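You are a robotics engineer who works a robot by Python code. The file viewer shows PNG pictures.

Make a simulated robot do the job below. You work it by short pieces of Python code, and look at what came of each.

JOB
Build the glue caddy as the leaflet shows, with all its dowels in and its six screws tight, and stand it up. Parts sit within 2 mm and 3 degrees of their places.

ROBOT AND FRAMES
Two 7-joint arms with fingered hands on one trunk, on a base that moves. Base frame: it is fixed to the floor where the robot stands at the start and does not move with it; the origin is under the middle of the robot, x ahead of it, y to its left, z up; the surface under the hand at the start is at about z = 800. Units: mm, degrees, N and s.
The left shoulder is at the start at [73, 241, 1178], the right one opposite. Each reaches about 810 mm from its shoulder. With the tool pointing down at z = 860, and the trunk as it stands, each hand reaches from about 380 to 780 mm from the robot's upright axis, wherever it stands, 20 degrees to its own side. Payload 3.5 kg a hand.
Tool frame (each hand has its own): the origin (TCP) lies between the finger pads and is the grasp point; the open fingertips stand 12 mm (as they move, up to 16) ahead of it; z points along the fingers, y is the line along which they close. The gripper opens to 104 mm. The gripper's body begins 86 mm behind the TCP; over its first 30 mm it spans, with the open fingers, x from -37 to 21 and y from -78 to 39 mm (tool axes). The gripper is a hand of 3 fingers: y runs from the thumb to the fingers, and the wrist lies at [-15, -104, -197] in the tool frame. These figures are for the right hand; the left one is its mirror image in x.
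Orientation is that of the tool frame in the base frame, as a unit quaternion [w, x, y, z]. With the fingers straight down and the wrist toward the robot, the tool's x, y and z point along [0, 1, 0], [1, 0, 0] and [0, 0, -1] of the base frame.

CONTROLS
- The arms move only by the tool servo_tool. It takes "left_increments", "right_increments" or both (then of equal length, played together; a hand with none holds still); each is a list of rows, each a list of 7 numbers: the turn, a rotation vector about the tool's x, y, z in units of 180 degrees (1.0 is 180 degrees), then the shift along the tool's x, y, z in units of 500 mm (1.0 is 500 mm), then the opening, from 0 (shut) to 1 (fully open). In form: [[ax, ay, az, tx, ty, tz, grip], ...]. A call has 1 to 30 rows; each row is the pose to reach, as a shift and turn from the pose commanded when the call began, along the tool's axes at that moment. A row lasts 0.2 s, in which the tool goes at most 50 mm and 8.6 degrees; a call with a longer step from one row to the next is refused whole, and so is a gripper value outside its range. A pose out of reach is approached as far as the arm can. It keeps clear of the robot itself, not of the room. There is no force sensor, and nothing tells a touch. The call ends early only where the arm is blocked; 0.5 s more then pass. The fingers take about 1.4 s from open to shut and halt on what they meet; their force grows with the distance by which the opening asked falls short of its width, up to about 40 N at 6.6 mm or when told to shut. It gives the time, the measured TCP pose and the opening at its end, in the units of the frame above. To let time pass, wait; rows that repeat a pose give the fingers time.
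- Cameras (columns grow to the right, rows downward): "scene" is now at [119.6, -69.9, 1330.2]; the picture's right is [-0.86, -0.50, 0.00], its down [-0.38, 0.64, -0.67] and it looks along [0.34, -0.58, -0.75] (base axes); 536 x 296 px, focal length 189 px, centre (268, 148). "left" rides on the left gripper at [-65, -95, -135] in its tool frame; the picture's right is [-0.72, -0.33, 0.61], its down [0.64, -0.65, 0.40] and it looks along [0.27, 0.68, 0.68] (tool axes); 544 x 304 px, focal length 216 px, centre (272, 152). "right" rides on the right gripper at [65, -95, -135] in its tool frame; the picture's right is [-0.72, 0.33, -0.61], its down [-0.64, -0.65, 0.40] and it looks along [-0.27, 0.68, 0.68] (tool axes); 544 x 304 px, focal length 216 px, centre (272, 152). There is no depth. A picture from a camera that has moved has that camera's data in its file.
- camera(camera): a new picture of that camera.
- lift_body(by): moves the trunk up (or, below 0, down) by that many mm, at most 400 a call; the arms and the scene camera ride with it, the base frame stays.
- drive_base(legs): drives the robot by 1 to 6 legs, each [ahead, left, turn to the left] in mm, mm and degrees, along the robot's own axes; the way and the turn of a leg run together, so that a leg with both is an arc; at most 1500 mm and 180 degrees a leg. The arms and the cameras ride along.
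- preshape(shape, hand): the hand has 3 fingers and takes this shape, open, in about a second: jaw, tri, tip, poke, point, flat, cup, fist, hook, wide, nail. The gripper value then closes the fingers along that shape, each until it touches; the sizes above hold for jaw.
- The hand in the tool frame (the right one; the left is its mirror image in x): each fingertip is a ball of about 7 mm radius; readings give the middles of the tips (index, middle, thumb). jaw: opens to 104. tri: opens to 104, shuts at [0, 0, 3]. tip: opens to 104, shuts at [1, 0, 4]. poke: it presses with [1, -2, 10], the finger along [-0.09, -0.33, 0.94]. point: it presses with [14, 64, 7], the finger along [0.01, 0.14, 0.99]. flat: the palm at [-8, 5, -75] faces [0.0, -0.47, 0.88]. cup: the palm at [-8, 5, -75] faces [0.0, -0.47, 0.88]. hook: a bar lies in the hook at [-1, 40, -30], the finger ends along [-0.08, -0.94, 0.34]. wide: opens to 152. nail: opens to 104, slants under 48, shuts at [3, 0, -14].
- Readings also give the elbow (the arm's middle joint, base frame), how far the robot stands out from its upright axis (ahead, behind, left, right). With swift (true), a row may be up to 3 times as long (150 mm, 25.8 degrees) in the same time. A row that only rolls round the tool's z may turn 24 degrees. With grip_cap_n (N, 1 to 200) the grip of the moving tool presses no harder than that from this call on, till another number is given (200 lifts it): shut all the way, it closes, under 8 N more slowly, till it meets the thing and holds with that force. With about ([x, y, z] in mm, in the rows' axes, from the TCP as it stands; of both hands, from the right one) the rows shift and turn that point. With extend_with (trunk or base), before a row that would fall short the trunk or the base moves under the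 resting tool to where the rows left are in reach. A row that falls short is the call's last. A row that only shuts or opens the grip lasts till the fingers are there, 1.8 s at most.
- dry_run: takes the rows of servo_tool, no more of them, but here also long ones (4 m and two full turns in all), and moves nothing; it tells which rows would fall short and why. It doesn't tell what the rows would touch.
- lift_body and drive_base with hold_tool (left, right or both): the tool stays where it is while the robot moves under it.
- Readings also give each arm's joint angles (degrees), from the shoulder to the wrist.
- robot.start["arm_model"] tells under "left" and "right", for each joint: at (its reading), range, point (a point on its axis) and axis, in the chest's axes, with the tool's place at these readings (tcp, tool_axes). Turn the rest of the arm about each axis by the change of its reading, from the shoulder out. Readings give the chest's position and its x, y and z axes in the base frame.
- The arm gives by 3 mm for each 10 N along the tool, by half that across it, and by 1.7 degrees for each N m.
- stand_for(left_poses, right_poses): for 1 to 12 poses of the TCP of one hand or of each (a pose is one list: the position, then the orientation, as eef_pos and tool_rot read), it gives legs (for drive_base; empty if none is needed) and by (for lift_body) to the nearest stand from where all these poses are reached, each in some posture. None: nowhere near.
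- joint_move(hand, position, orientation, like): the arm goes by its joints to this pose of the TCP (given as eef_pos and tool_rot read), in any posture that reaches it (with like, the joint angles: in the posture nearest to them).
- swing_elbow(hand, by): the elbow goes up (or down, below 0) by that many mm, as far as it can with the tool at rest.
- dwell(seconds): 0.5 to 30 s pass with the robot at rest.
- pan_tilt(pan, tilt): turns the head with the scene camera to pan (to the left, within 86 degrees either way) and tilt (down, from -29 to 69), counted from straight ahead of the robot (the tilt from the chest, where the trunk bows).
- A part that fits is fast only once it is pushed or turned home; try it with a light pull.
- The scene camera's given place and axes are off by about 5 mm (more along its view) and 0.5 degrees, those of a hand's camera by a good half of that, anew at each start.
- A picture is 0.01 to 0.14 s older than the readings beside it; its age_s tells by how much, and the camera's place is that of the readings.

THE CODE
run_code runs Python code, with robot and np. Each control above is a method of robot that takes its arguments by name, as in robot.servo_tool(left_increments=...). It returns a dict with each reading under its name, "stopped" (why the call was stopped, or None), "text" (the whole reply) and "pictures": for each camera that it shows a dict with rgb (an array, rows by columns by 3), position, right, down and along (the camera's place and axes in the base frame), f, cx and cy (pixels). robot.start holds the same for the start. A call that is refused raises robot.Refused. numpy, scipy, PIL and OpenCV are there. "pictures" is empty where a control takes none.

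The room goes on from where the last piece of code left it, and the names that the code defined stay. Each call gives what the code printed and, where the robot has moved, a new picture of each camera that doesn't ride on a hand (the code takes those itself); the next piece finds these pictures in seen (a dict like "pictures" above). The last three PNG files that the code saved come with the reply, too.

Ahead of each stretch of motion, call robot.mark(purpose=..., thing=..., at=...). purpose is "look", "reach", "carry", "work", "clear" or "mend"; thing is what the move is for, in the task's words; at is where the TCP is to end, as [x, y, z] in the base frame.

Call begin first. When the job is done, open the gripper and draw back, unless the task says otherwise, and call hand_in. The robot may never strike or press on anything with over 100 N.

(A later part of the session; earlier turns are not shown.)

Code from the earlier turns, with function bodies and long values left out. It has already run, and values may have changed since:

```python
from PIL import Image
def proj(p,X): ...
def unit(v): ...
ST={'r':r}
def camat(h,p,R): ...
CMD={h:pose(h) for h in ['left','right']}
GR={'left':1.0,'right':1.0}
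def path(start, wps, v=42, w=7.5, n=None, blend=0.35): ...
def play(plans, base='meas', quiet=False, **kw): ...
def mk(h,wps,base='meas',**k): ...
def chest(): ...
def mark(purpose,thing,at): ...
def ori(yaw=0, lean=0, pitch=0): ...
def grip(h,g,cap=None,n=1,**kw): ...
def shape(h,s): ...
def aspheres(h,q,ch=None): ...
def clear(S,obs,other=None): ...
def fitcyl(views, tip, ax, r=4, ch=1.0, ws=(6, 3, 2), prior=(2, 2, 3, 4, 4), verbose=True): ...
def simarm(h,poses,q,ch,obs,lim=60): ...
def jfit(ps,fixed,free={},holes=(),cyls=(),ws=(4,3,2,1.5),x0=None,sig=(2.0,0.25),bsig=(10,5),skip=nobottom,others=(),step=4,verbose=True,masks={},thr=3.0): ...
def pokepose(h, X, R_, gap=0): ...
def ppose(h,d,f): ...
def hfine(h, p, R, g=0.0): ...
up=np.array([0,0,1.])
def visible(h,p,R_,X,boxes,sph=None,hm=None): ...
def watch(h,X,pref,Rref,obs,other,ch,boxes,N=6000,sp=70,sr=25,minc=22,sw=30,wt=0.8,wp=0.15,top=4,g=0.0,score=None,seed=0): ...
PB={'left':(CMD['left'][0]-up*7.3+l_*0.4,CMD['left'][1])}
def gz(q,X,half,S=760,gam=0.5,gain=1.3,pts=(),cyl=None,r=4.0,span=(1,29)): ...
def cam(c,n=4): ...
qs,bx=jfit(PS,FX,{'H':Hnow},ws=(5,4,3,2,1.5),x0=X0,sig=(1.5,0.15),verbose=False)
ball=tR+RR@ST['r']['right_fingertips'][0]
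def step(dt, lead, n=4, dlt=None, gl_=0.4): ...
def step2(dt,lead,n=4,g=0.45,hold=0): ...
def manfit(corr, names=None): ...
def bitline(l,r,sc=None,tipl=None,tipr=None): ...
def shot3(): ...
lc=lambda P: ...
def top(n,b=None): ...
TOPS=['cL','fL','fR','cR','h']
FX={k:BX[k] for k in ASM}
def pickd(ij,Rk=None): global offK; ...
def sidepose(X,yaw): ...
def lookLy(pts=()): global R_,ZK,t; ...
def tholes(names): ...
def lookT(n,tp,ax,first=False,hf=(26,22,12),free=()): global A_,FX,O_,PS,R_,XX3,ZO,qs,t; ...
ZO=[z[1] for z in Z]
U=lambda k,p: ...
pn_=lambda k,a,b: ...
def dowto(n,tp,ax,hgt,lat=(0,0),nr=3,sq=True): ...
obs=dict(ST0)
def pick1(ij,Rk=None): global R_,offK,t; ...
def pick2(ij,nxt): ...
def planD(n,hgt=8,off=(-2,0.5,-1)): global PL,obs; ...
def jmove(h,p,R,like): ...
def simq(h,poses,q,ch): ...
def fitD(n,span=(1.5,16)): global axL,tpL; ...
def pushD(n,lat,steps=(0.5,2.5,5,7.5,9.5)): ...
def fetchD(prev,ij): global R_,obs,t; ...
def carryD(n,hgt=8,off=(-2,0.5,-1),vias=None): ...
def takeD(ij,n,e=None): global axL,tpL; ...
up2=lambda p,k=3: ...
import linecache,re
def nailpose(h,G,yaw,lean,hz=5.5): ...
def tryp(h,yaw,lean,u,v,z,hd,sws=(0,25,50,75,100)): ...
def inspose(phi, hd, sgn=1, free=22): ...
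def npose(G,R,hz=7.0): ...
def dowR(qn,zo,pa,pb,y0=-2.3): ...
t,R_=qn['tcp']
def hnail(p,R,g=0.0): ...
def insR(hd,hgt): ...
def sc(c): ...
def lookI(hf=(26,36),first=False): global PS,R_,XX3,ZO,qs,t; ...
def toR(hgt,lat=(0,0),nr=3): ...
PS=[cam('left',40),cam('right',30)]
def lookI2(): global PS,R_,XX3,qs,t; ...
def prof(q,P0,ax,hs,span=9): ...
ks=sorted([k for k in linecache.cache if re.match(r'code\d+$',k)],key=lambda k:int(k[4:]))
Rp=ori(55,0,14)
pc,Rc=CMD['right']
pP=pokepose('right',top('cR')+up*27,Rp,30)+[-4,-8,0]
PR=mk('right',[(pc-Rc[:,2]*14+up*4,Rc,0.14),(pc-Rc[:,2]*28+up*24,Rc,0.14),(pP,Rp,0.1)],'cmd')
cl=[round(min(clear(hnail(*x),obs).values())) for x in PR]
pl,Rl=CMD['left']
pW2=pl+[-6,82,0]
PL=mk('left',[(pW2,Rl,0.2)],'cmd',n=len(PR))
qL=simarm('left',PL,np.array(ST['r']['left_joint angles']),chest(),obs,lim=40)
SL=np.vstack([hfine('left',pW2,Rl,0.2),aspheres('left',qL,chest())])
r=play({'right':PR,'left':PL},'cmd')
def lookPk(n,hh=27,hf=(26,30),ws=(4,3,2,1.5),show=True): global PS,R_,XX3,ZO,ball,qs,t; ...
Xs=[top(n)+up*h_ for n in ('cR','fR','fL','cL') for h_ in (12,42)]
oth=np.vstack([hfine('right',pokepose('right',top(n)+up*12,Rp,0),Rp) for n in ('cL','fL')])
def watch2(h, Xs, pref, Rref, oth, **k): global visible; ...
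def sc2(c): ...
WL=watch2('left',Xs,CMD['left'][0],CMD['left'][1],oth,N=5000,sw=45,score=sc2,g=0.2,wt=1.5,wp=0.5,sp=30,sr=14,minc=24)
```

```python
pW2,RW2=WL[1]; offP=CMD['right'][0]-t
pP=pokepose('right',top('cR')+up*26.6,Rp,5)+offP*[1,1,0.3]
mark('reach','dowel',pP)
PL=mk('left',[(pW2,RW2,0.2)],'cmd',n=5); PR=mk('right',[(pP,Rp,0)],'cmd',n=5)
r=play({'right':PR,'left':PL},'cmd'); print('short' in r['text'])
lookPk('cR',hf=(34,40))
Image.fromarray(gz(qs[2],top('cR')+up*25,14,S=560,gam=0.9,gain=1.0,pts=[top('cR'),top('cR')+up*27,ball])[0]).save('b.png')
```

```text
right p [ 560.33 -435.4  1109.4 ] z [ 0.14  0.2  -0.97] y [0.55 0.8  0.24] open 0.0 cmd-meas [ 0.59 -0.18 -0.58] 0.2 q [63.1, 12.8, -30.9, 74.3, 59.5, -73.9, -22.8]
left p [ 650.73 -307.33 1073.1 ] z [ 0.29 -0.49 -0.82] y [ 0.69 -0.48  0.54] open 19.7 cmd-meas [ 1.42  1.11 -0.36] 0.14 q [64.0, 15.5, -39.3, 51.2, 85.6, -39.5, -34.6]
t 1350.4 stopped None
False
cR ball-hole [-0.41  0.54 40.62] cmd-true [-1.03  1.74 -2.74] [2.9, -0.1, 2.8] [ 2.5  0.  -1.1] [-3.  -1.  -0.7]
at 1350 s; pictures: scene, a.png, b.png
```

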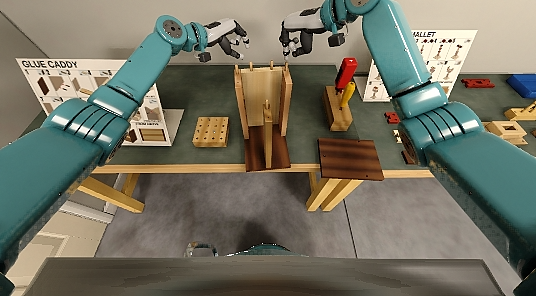

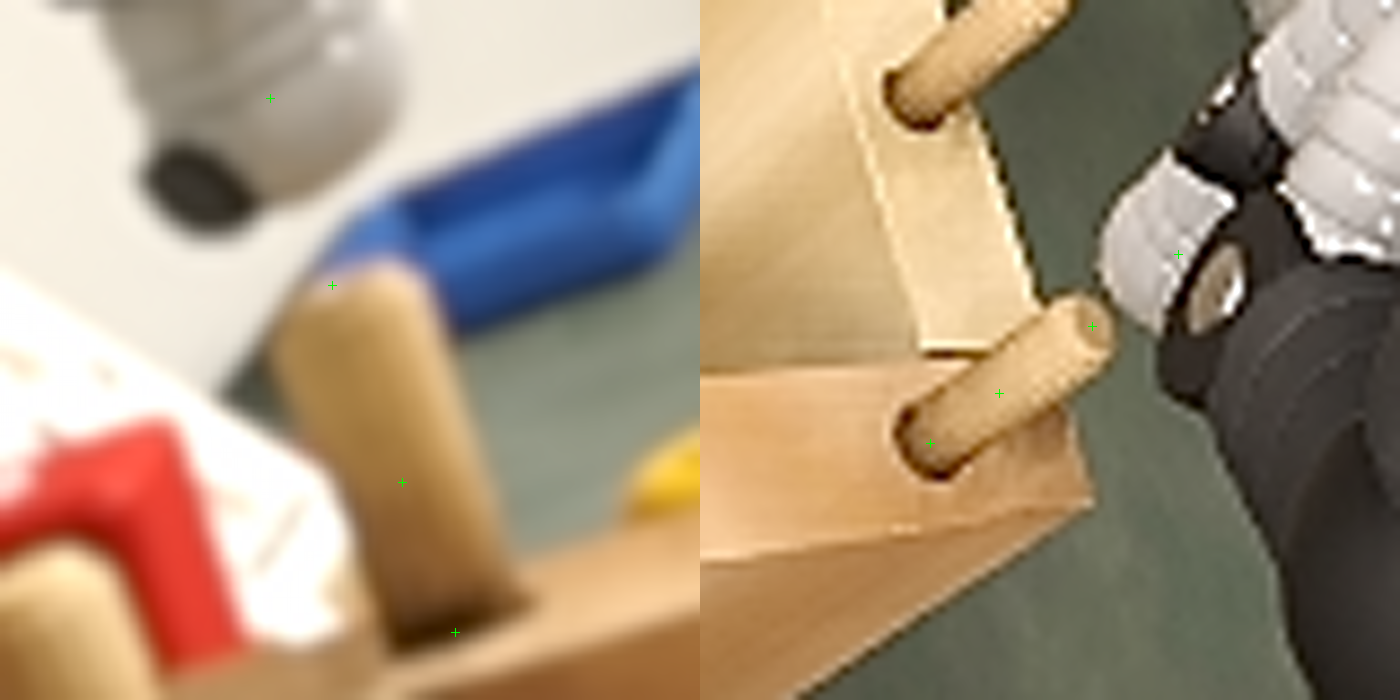

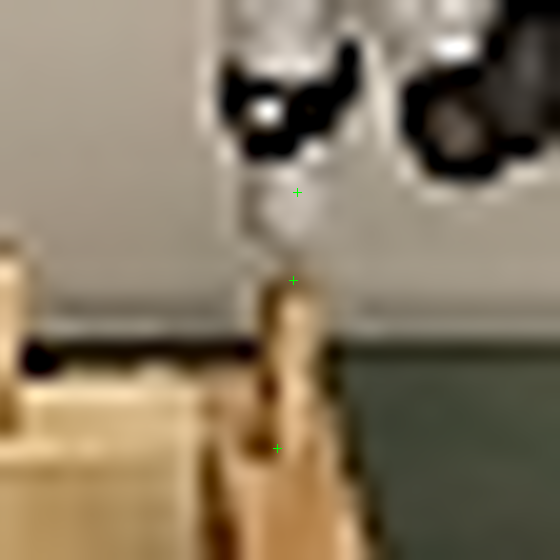

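```python
pr,Rr=CMD['right']; PB['right']=(pr+np.array([0.2,-0.5,-7.5+0.5]),Rr); mark('work','dowel',PB['right'][0]-up*15)
r=play({'right':[(PB['right'][0]+up*2,Rr,0),ppose('right',0,4),ppose('right',1,17),ppose('right',3,26),ppose('right',5.2,36),ppose('right',7.4,46)]},'cmd')
lookPk('cR',hh=19,hf=(34,40))
```

```text
right p [ 560.79 -436.84 1093.3 ] z [ 0.15  0.21 -0.97] y [0.55 0.79 0.26] open 0.0 cmd-meas [ -0.59  -0.57 -13.45] 1.06 q [60.9, 13.0, -30.8, 74.2, 59.4, -71.3, -24.5]
t 1351.9 stopped None
cR ball-hole [ 0.31  0.61 24.99] cmd-true [ -2.35  -0.71 -15.99] [2.5, -0.5, 2.6] [ 2.8 -0.1 -1.1] [-1.5 -1.4  0.4]
at 1352 s; pictures: scene, a.png
```

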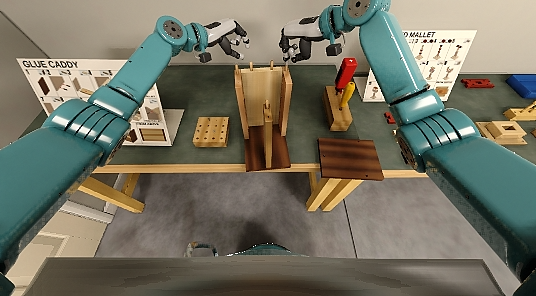

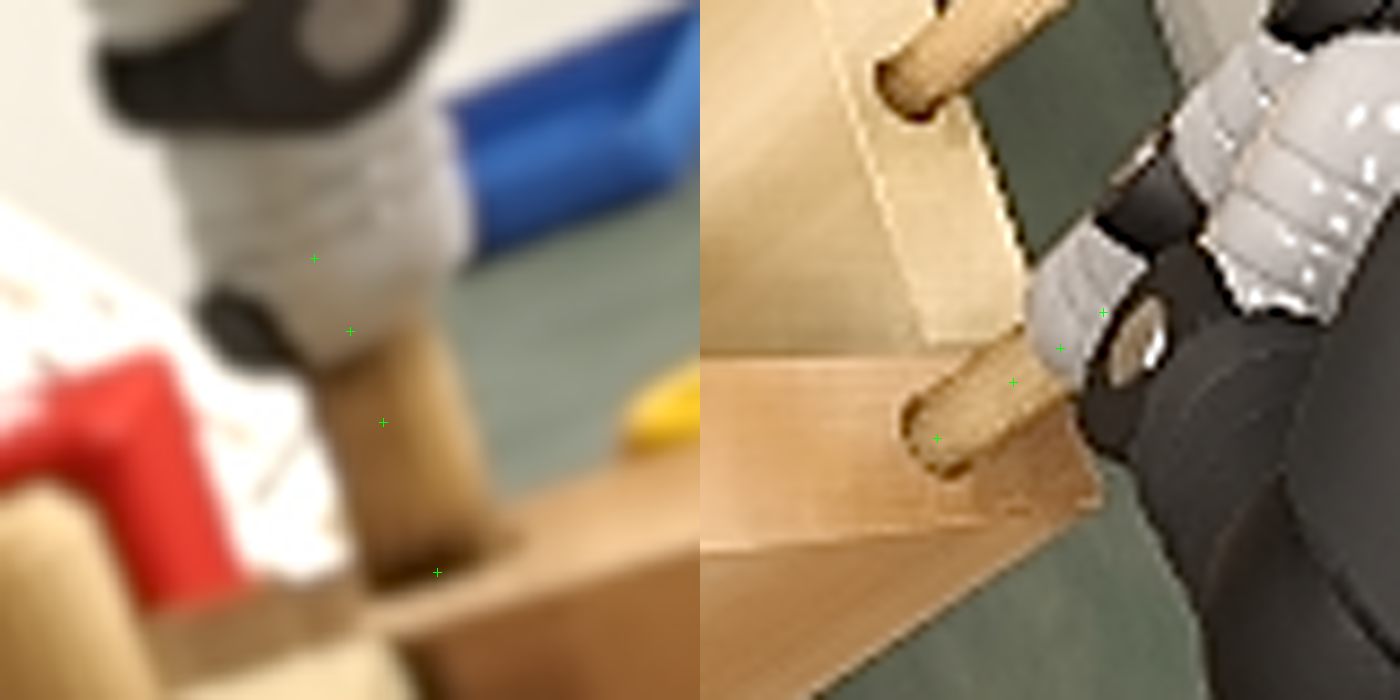

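```python
r=play({'right':[ppose('right',d,f) for d,f in ((9.4,54),(11.3,62),(13,69),(14.6,76),(14.8,78))]},'cmd')
lookPk('cR',hh=12,hf=(34,40))
```

```text
right p [ 560.61 -436.37 1088.  ] z [ 0.16  0.22 -0.96] y [0.55 0.79 0.27] open 0.0 cmd-meas [ -1.05  -1.95 -24.99] 1.96 q [59.7, 13.1, -30.7, 74.5, 59.5, -70.0, -25.4]
t 1353.4 stopped None
cR ball-hole [ 0.17  1.25 18.53] cmd-true [ -2.09  -1.01 -26.28] [2.6, 0.9, 2.9] [ 2.3  0.3 -0.6] [-1.8 -1.4 -0.4]
at 1353 s; pictures: scene, a.png
```

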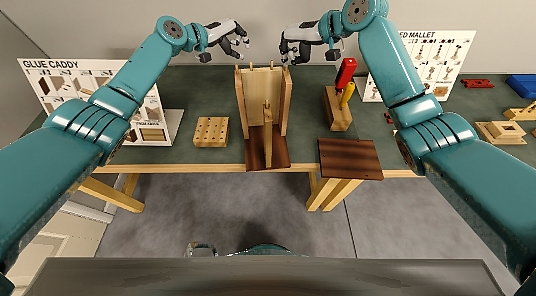

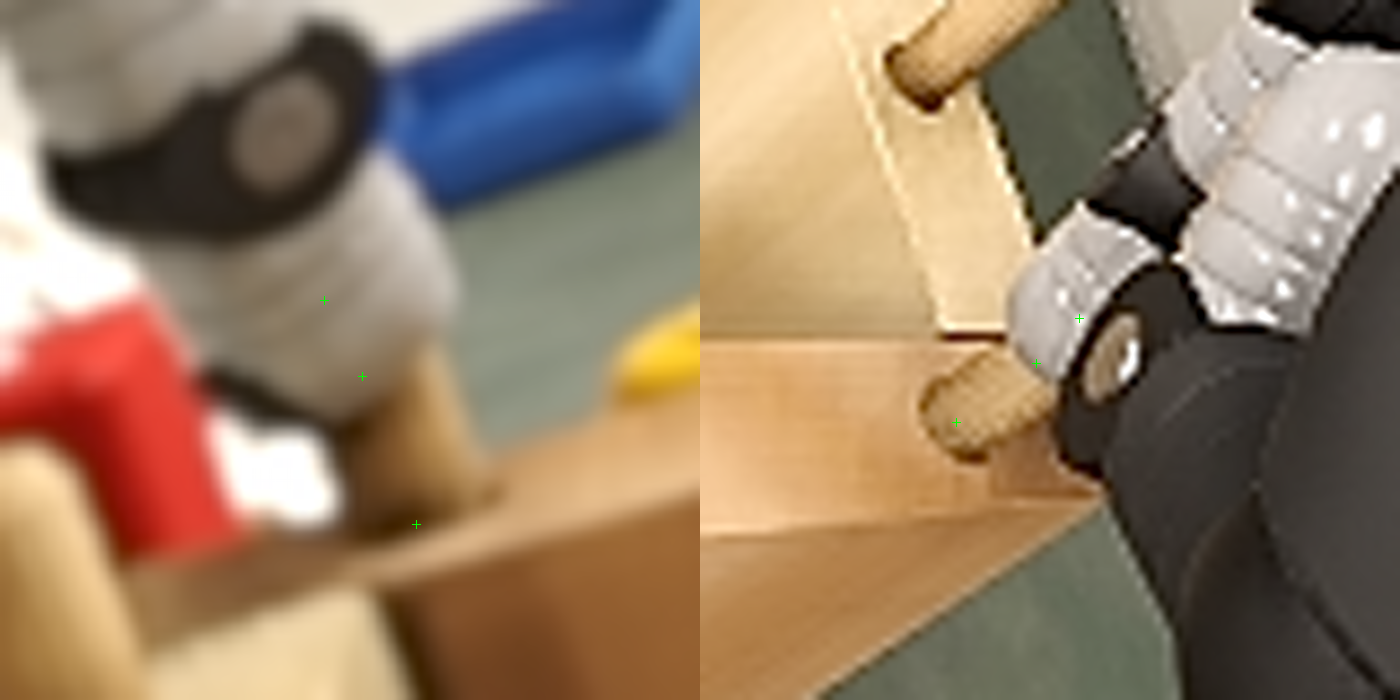

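```python
offP=PB['right'][0]-pokepose('right',top('cR')+up*26.6,Rp,0); print(offP)
def nextPk(prev,n,hh=27,gap=4,d0=14.5):
    pN=pokepose('right',top(n)+up*hh,Rp,gap)+offP; mark('reach','dowel',pN)
    P_=[ppose('right',d0,45),ppose('right',d0,12),ppose('right',d0-8,0),ppose('right',-5,0)]
    P_+=path(P_[-1],[(pN+up*3,Rp,0),(pN,Rp,0)],v=35)
    r=play({'right':P_},'cmd',quiet=True); obs['d'+prev]=(top(prev)+up*6.5,np.eye(3),(9,9,13))
    lookPk(n,hh=hh,hf=(38,40))
    Image.fromarray(np.hstack([gz(q,top(prev)+up*7,k,S=500,gam=0.8,gain=1.1,pts=[top(prev),top(prev)+up*12])[0] for q,k in zip(qs[:2],(24,22))])).save('b.png')
nextPk('cR','fR')
```

```text
[-0.78  0.51 -2.83]
fR ball-hole [ 1.19  1.23 37.41] cmd-true [-1.34  0.35 -2.33] [1.9, 0.3, 3.1] [ 2.5 -1.8 -1.3] [-1.1 -1.6  0. ]
at 1355 s; pictures: scene, a.png, b.png
```

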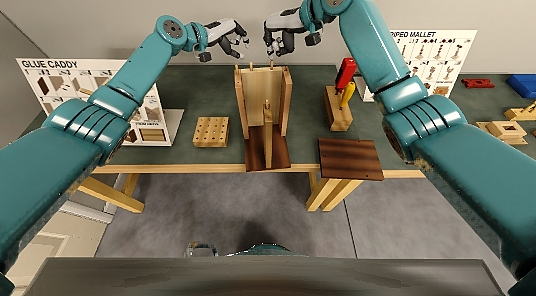

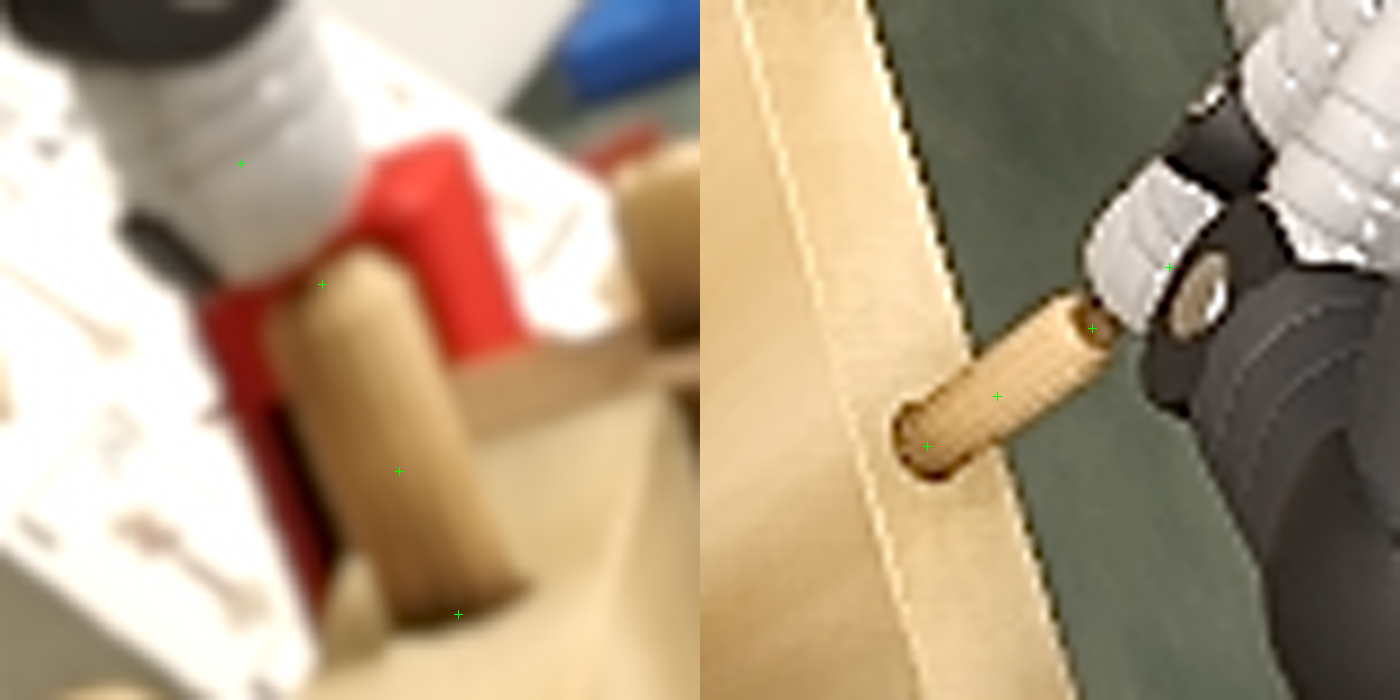

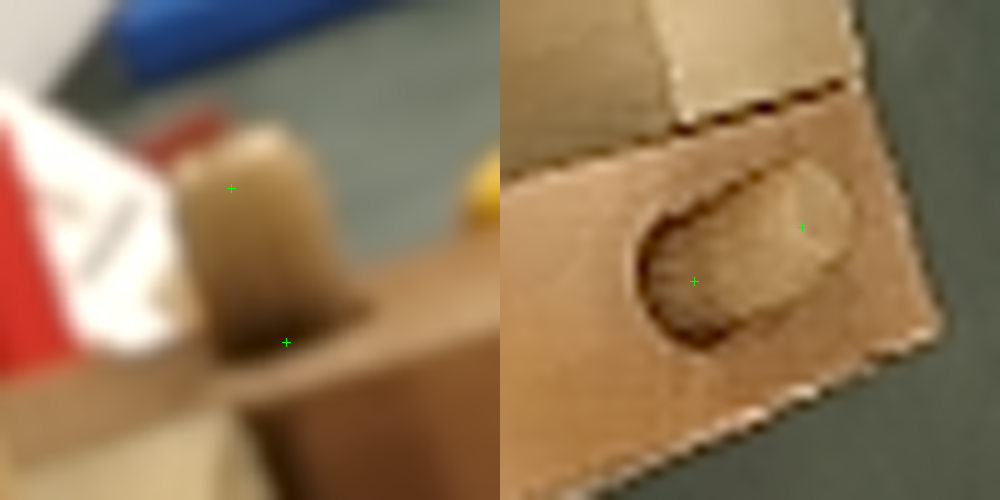

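```python
Rp0=Rp; Rp=ori(55,0,20)
def ppose(h,d,f):
    p,R_=PB[h]; hd=unit(R_[:,1]*[1,1,0]); return (p+[0,0,-d-f*0.288-(1.0 if f>5 else 0)]-hd*f*0.027,R_,0)
offP=CMD['right'][0]-pokepose('right',top('fR')+up*27,Rp0,37.41-6.5-27)+[-1.6,-1.5,0]; print(offP)
PB['right']=(pokepose('right',top('fR')+up*27,Rp,0)+offP,Rp); mark('work','dowel',PB['right'][0]-up*15)
r=play({'right':[(PB['right'][0]+up*2.5,Rp,0),ppose('right',0,4),ppose('right',1,14),ppose('right',3,25),ppose('right',5.2,36),ppose('right',7.4,46)]},'cmd')
lookPk('fR',hh=19,hf=(34,40))
```

```text
[-2.38 -0.99 -2.74]
right p [ 563.81 -397.46 1094.  ] z [ 0.21  0.29 -0.93] y [0.53 0.77 0.36] open 0.0 cmd-meas [  1.43   0.5  -13.34] 1.22 q [60.0, 11.6, -34.6, 74.5, 60.4, -62.3, -22.9]
t 1356.8 stopped None
fR ball-hole [-1.09 -0.54 26.31] cmd-true [ -1.24   0.46 -15.6 ] [2.3, 1.4, 2.4] [ 1.6 -1.2 -1.3] [-3.3 -1.6  0.3]
at 1357 s; pictures: scene, a.png
```

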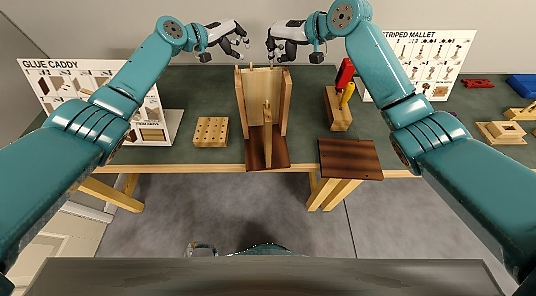

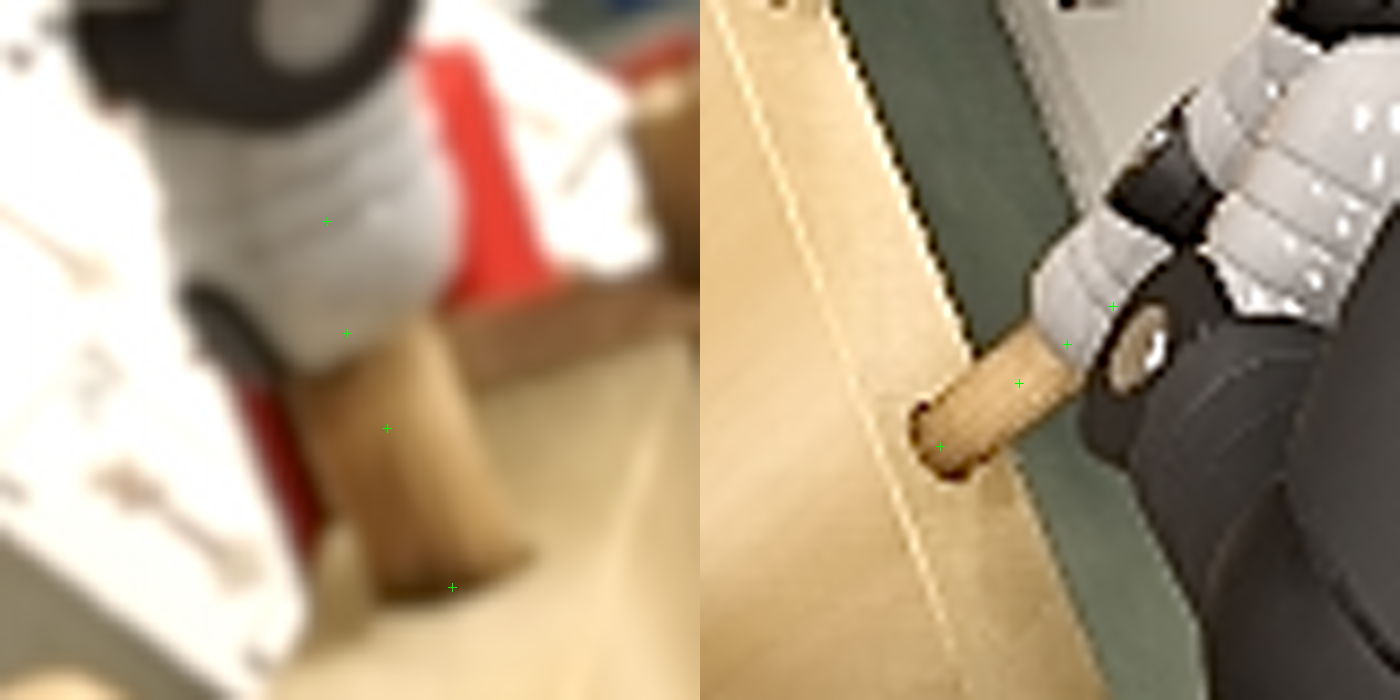

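```python
r=play({'right':[ppose('right',d,f) for d,f in ((9,55),(10.6,64),(12.2,73),(13.6,80))]},'cmd')
lookPk('fR',hh=12,hf=(34,40))
```

```text
right p [ 565.73 -395.52 1088.  ] z [ 0.22  0.3  -0.93] y [0.53 0.76 0.37] open 0.0 cmd-meas [ -1.02  -2.2  -23.33] 2.05 q [58.9, 11.7, -34.5, 74.5, 60.6, -60.9, -24.0]
t 1358.2 stopped None
fR ball-hole [-1.51  0.14 19.82] cmd-true [ -1.41  -0.55 -25.51] [2.6, 1.5, 2.9] [ 2.1 -0.9 -1.1] [-2.2 -1.5  1.9]
at 1358 s; pictures: scene, a.png
```

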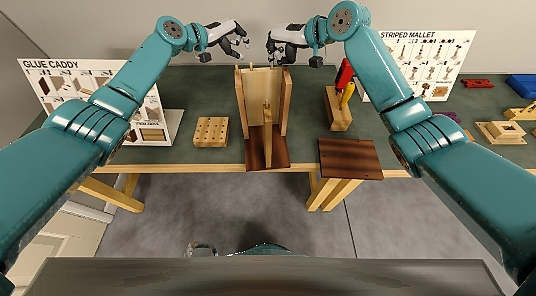

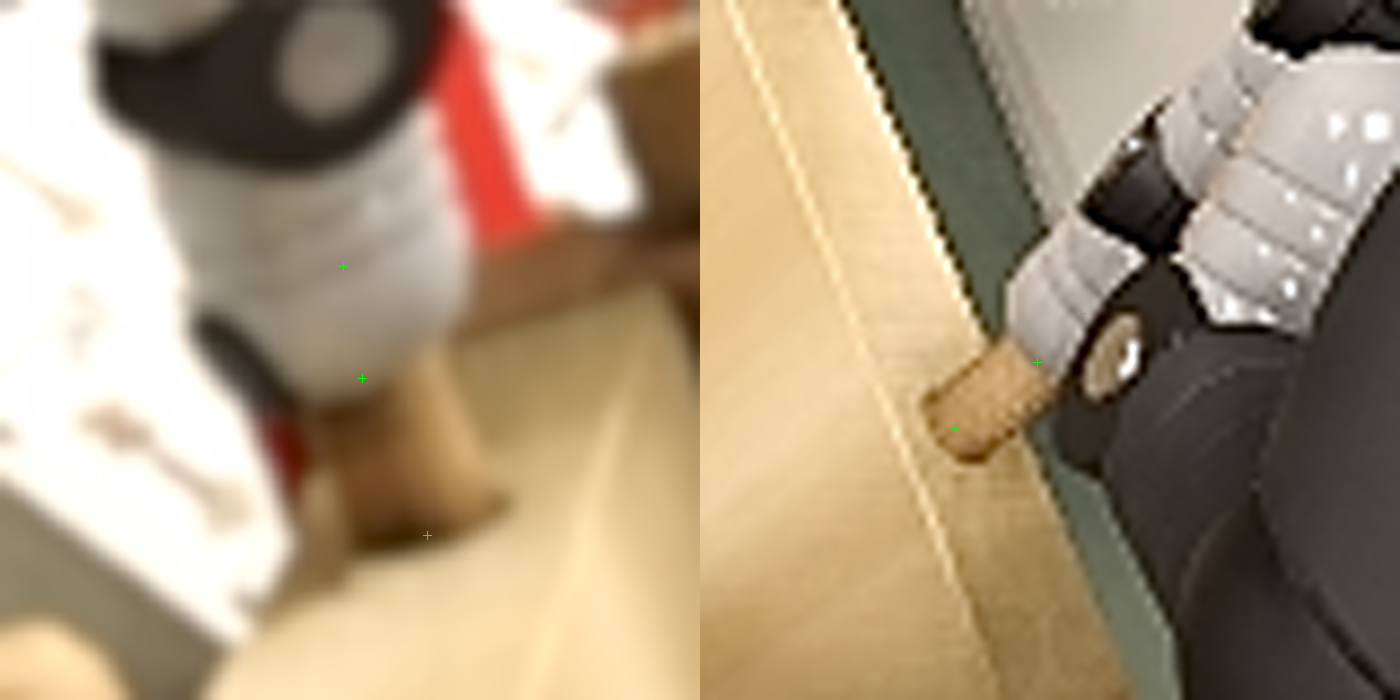

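```python
hit=[k for k in ks if 'pokepose' in ''.join(linecache.cache[k][2]) and int(k[4:])<150]; print(hit)
i0=ks.index(hit[0])
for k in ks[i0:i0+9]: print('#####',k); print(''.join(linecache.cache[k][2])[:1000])
```

```text
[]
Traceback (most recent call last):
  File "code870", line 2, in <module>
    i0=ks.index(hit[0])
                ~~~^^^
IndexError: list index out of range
at 1358 s; pictures: none, as the robot has not moved
```

```python
hit=[k for k in ks if re.search(r"'poke'|home",''.join(linecache.cache[k][2])) and int(k[4:])<160]
Pq=[cam('left',20),cam('right',12)]; tz0=t[2]
r=play({'right':[ppose('right',14.1,82.5),ppose('right',14.6,85.3),ppose('right',14.6,85.3)]},'cmd')
lookPk('fR',hh=12,hf=(34,40)); print(t[2]-tz0)
```

```text
right p [ 565.91 -395.98 1087.7 ] z [ 0.22  0.3  -0.93] y [0.53 0.76 0.38] open 0.0 cmd-meas [ -1.28  -1.85 -25.56] 2.23 q [58.7, 11.7, -34.5, 74.4, 60.6, -60.6, -24.2]
t 1359.3 stopped None
fR ball-hole [-1.67 -1.23 18.31] cmd-true [ -1.83  -1.06 -26.78] [2.0, -0.2, 2.5] [ 3.2 -0.9 -0.9] [-2.1 -1.3  2.5]
-1.253816859990593
at 1359 s; pictures: scene, a.png
```

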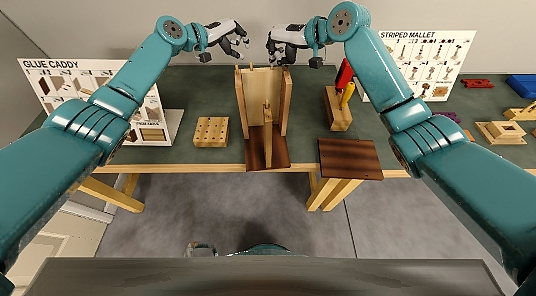

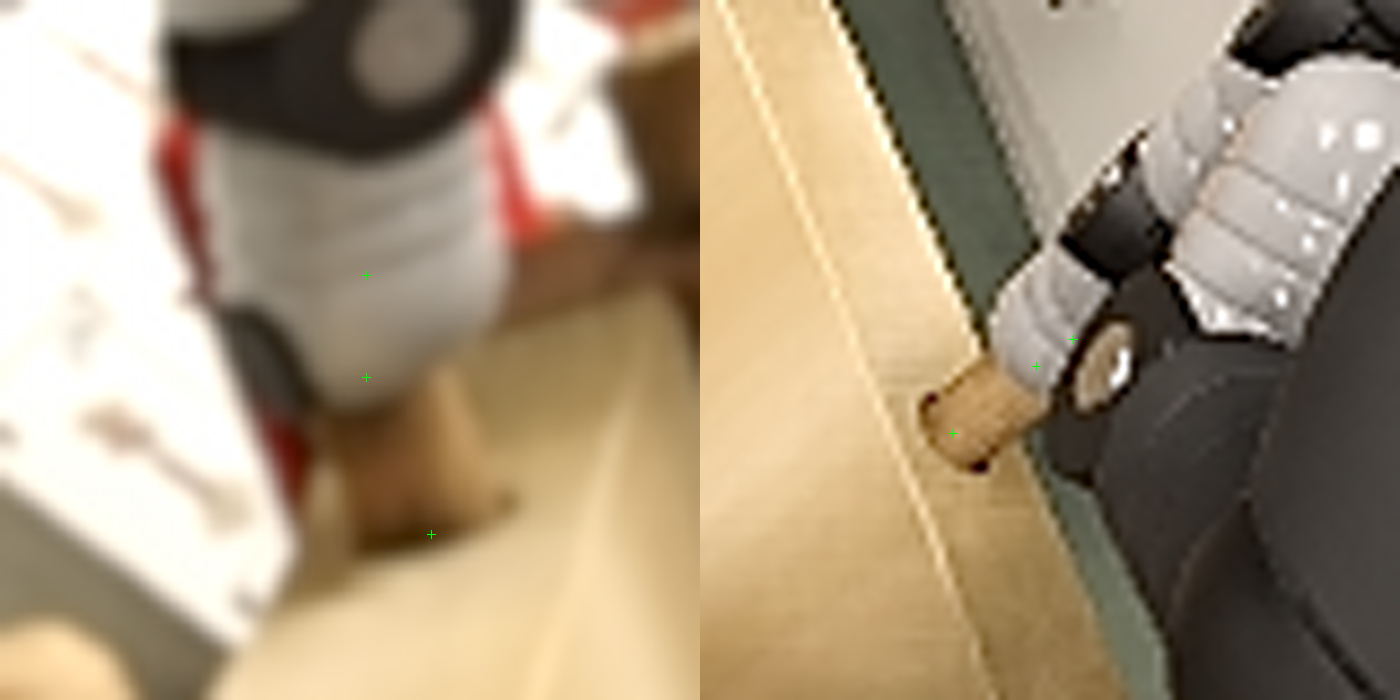

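```python
def nextPk(prev,n,Rn_,hh=27,gap=4,d0=14.2,dxy=(1.2,0.8)):
    global Rp
    pN=pokepose('right',top(n)+up*hh,Rn_,gap)+offP+[dxy[0],dxy[1],0]; mark('reach','dowel',pN)
    P_=[ppose('right',d0,45),ppose('right',d0,12),ppose('right',d0-8,0),ppose('right',-5,0)]
    P_+=path(P_[-1],[(pN+up*3,Rn_,0),(pN,Rn_,0)],v=35); Rp=Rn_
    r=play({'right':P_},'cmd',quiet=True); obs['d'+prev]=(top(prev)+up*6.5,np.eye(3),(9,9,13))
    lookPk(n,hh=hh,hf=(42,40))
    Image.fromarray(np.hstack([gz(q,top(prev)+up*7,k,S=500,gam=0.8,gain=1.1,pts=[top(prev),top(prev)+up*12])[0] for q,k in zip(qs[:2],(24,22))])).save('b.png')
nextPk('fR','fL',ori(55,0,17.5))
```

```text
fL ball-hole [-0.64 -2.56 39.26] cmd-true [-1.72  1.9  -4.1 ] [2.5, -1.9, 2.5] [ 2.4 -0.6 -0. ] [-2.4 -1.3  0.5]
at 1361 s; pictures: scene, a.png, b.png
```

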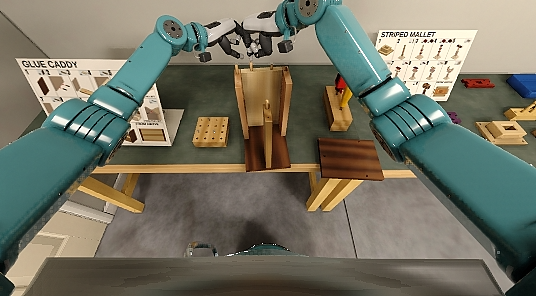

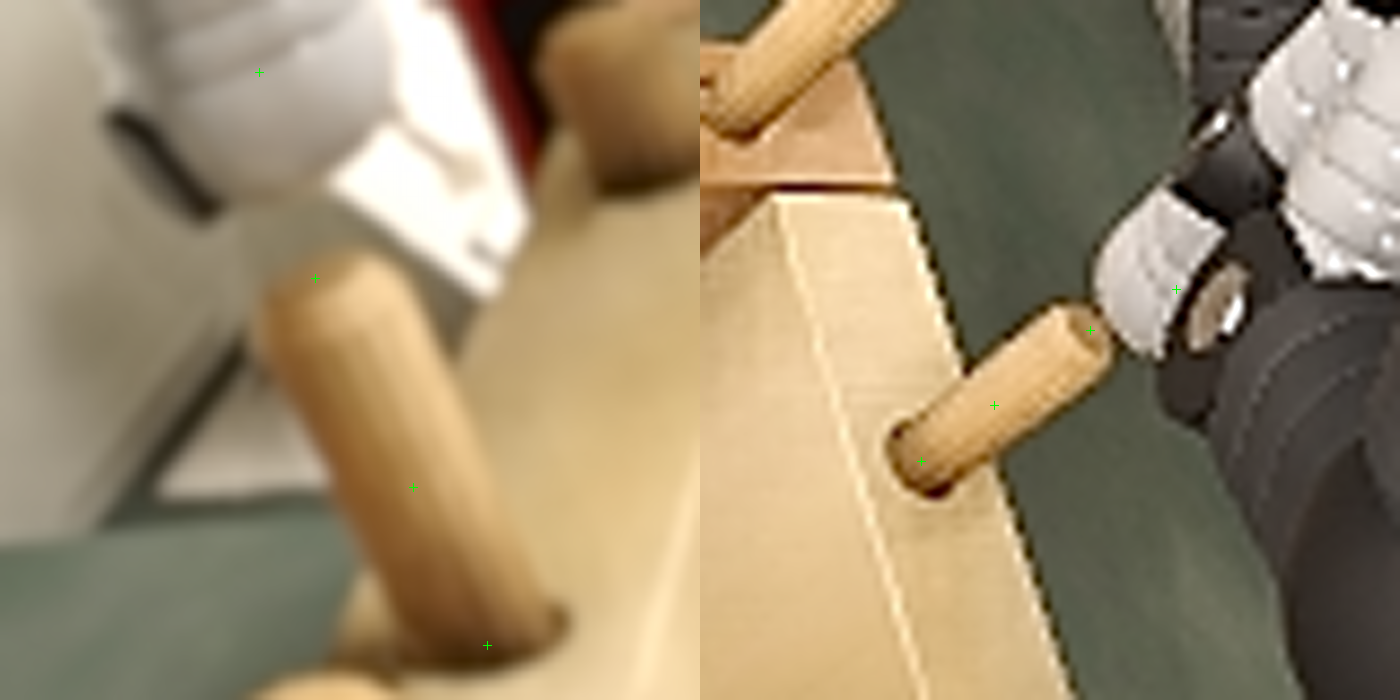

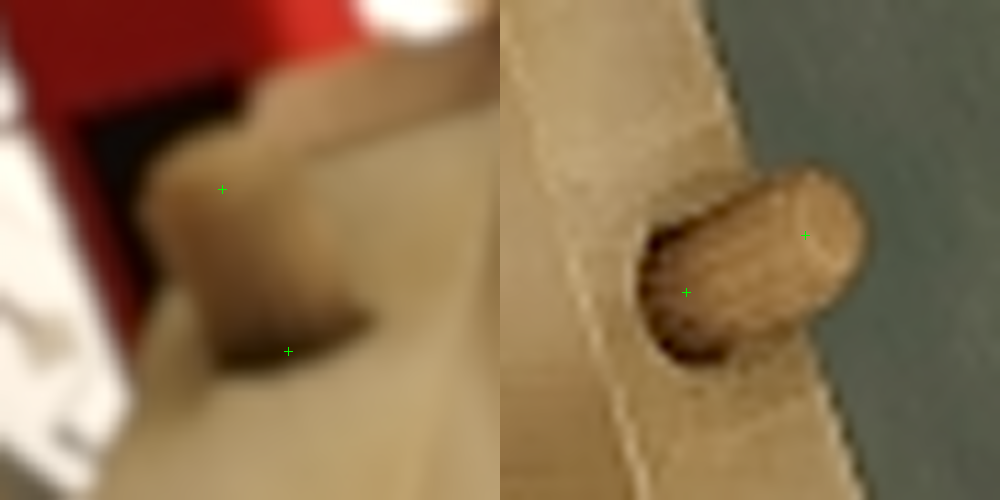

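```python
I3=(np.zeros(3),np.eye(3))
def dheight(q,n,h0=14):
    (tq,aq),M=fitcyl([(q,I3,(1.5,7),True)],top(n)+up*h0,up,r=3.95,prior=(0.15,0.15,3,0.5,0.5),ws=(3,2,1.5),verbose=False); return (tq-top(n)).round(2)
for n in ('cR','fR'):
    print(n,[dheight(q,n) for q in qs[:2]])
Image.fromarray(np.vstack([np.hstack([gz(q,top(n)+up*7,k,S=500,gam=0.8,gain=1.1,pts=[top(n)],cyl=(top(n)+up*14,up))[0] for q,k in zip(qs[:2],(22,22))]) for n in ('cR','fR')])).save('b.png')
```

```text
cR [array([-0.02, -0.01, 14.54]), array([ 0.  ,  0.  , 14.78])]
fR [array([ 0.2 ,  0.08, 14.75]), array([ 0.  ,  0.  , 13.99])]
at 1361 s; pictures: b.png
```

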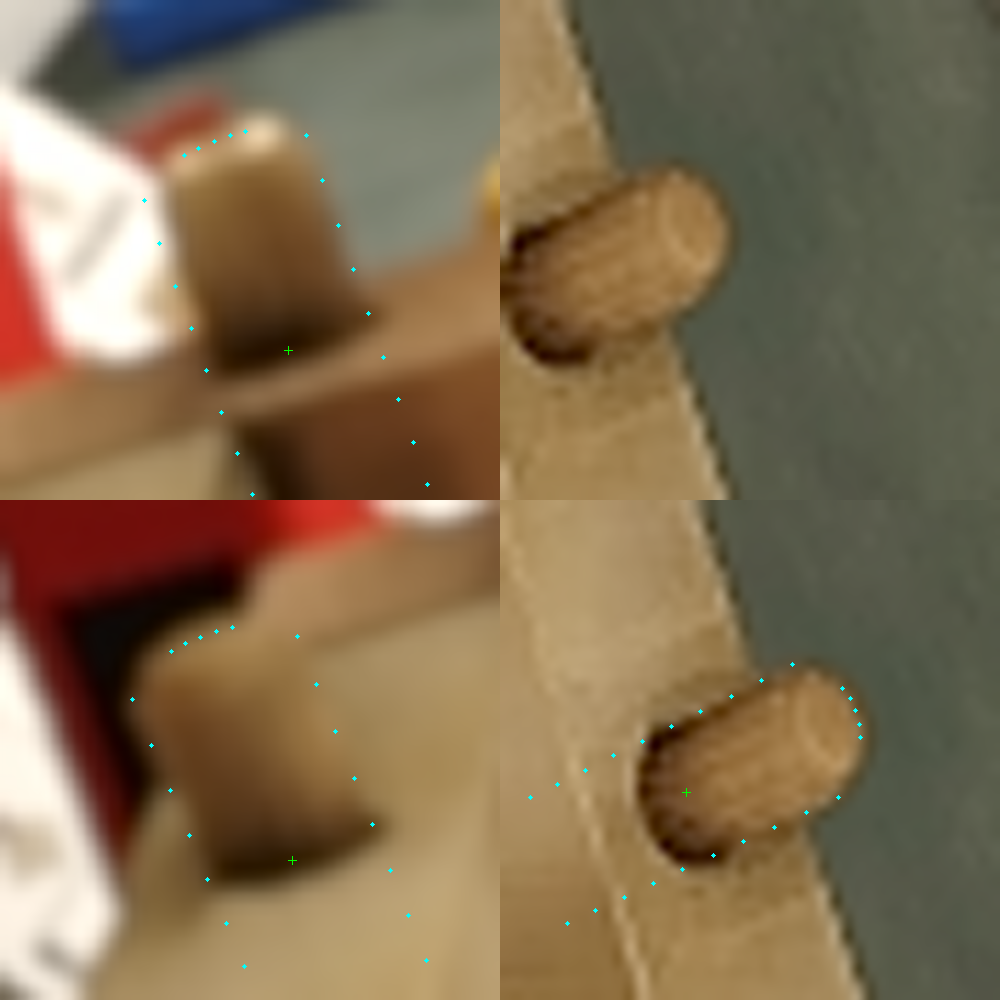

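```python
def pressD(n,dxy,hh=27,dend=12.5):
    gap=(ball-top(n))[2]-6.5-hh; pr,Rr=CMD['right']; PB['right']=(pr+np.array([dxy[0],dxy[1],-gap+0.3]),Rr); mark('work','dowel',PB['right'][0]-up*dend)
    dep=30-hh; P_=[(PB['right'][0]+up*2,Rr,0),ppose('right',0,4)]+[ppose('right',d,4.9*(dep+d)) for d in (0.7,2.8,5,7.2)]
    r=play({'right':P_},'cmd',quiet=True); lookPk(n,hh=hh-7,hf=(40,40))
def pressD2(n,hh=27,dxy=(0,0)):
    dep=30-hh; PB['right']=(PB['right'][0]+[dxy[0],dxy[1],0],PB['right'][1]); de=hh-14.4
    r=play({'right':[ppose('right',d,5.0*(dep+d)) for d in (8.8,10.3,11.6,de,de)]},'cmd',quiet=True); lookPk(n,hh=14.5,hf=(40,40))
def ppose(h,d,f):
    p,R_=PB[h]; hd=unit(R_[:,1]*[1,1,0]); return (p+[0,0,-d-f*0.288-(1.0 if f>5 else 0)]-hd*f*0.03,R_,0)
pressD('fL',(0.4,1.9))
```

```text
fL ball-hole [ 0.56  1.05 23.54] cmd-true [ -1.94  -0.05 -16.45] [1.9, -0.4, 3.0] [ 1.6 -1.2 -1.4] [-2.3 -1.3  0.5]
at 1363 s; pictures: scene, a.png
```

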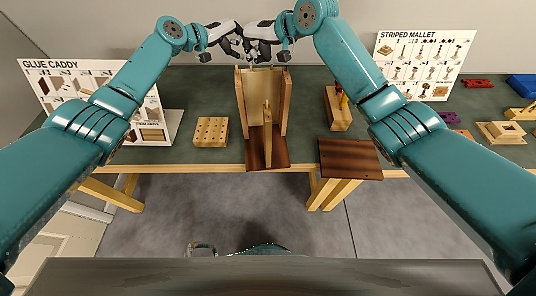

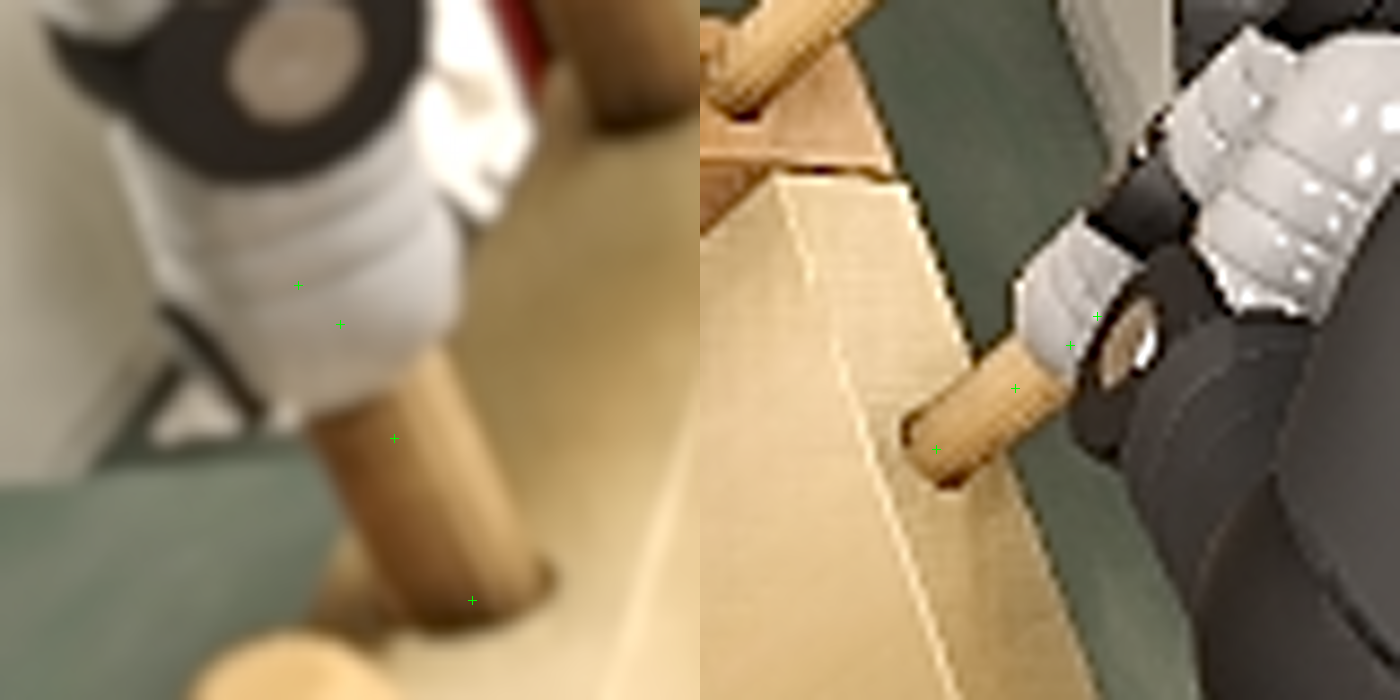

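```python
pressD2('fL',hh=26.6,dxy=(-0.2,-0.4))
```

```text
fL ball-hole [ 1.16  1.39 19.38] cmd-true [ -1.36  -0.02 -24.48] [1.2, 2.0, 2.9] [ 1.3 -0.7 -0.5] [-3.  -1.7  0.5]
at 1364 s; pictures: scene, a.png
```

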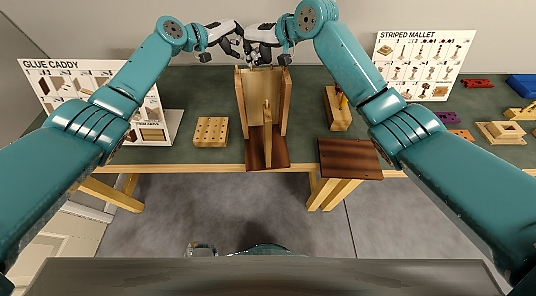

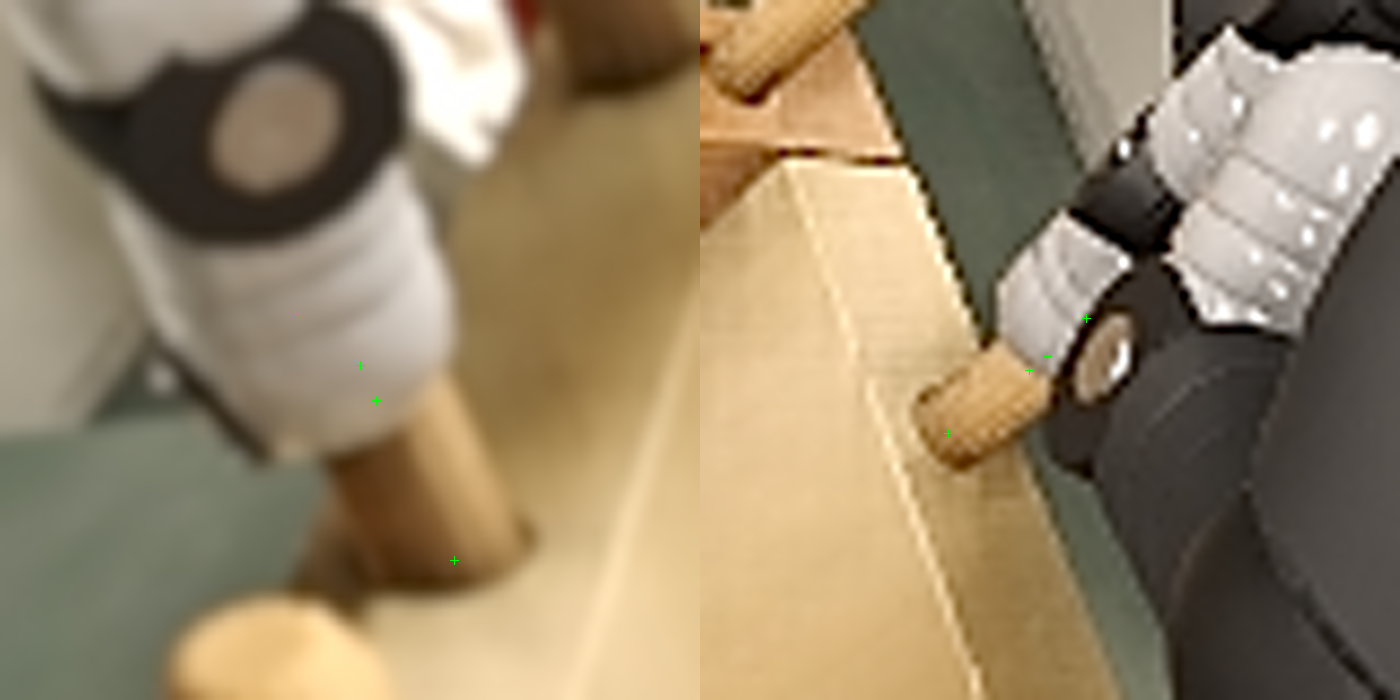

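```python
offP=np.array([-2.6,-0.2,-3.0])
nextPk('fL','cL',Rp,hh=26.5,d0=12.2,dxy=(1.0,1.4))
print([dheight(q,'fL') for q in qs[:2]])
```

```text
cL ball-hole [ 0.07  2.58 36.36] cmd-true [-1.11  0.81 -2.11] [2.6, 1.1, 3.6] [ 1.7 -0.   0.9] [-3.5 -1.3  0. ]
[array([ 0.05,  0.03, 12.21]), array([-0.03,  0.11, 10.83])]
at 1366 s; pictures: scene, a.png, b.png
```

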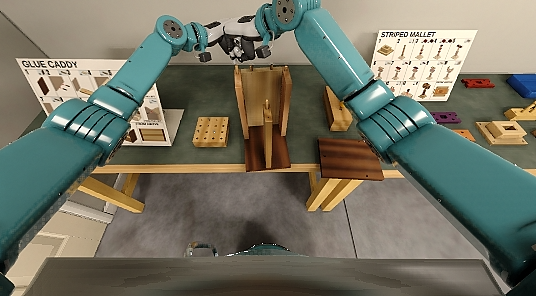

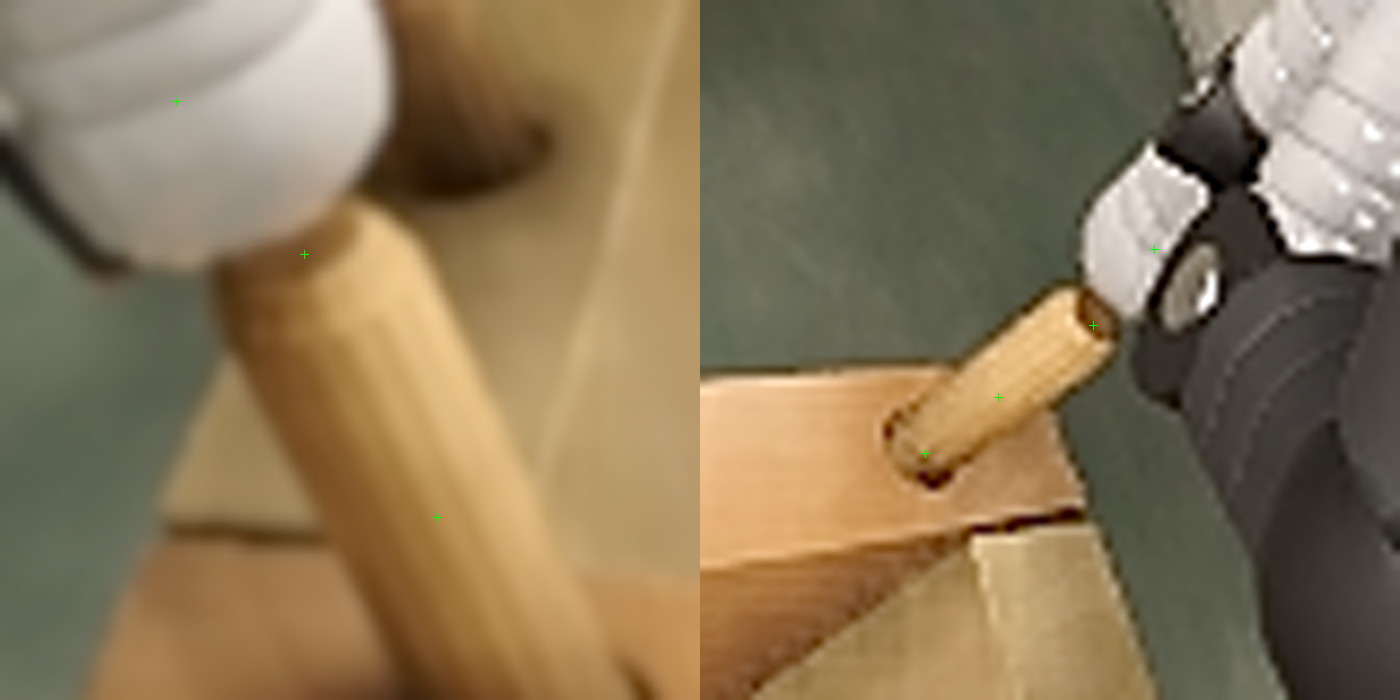

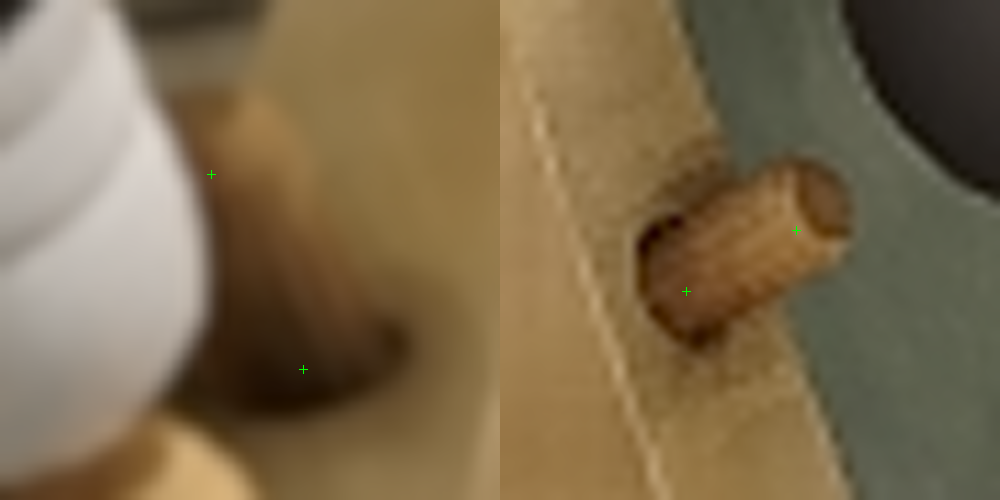

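```python
pressD('cL',(-0.6,-2.1),hh=26.8)
```

```text
cL ball-hole [ 0.13  0.7  23.44] cmd-true [ -2.6   -0.62 -14.79] [2.6, 1.1, 3.6] [ 1.5 -1.   1.3] [-2.7 -1.7 -0.5]
at 1368 s; pictures: scene, a.png
```

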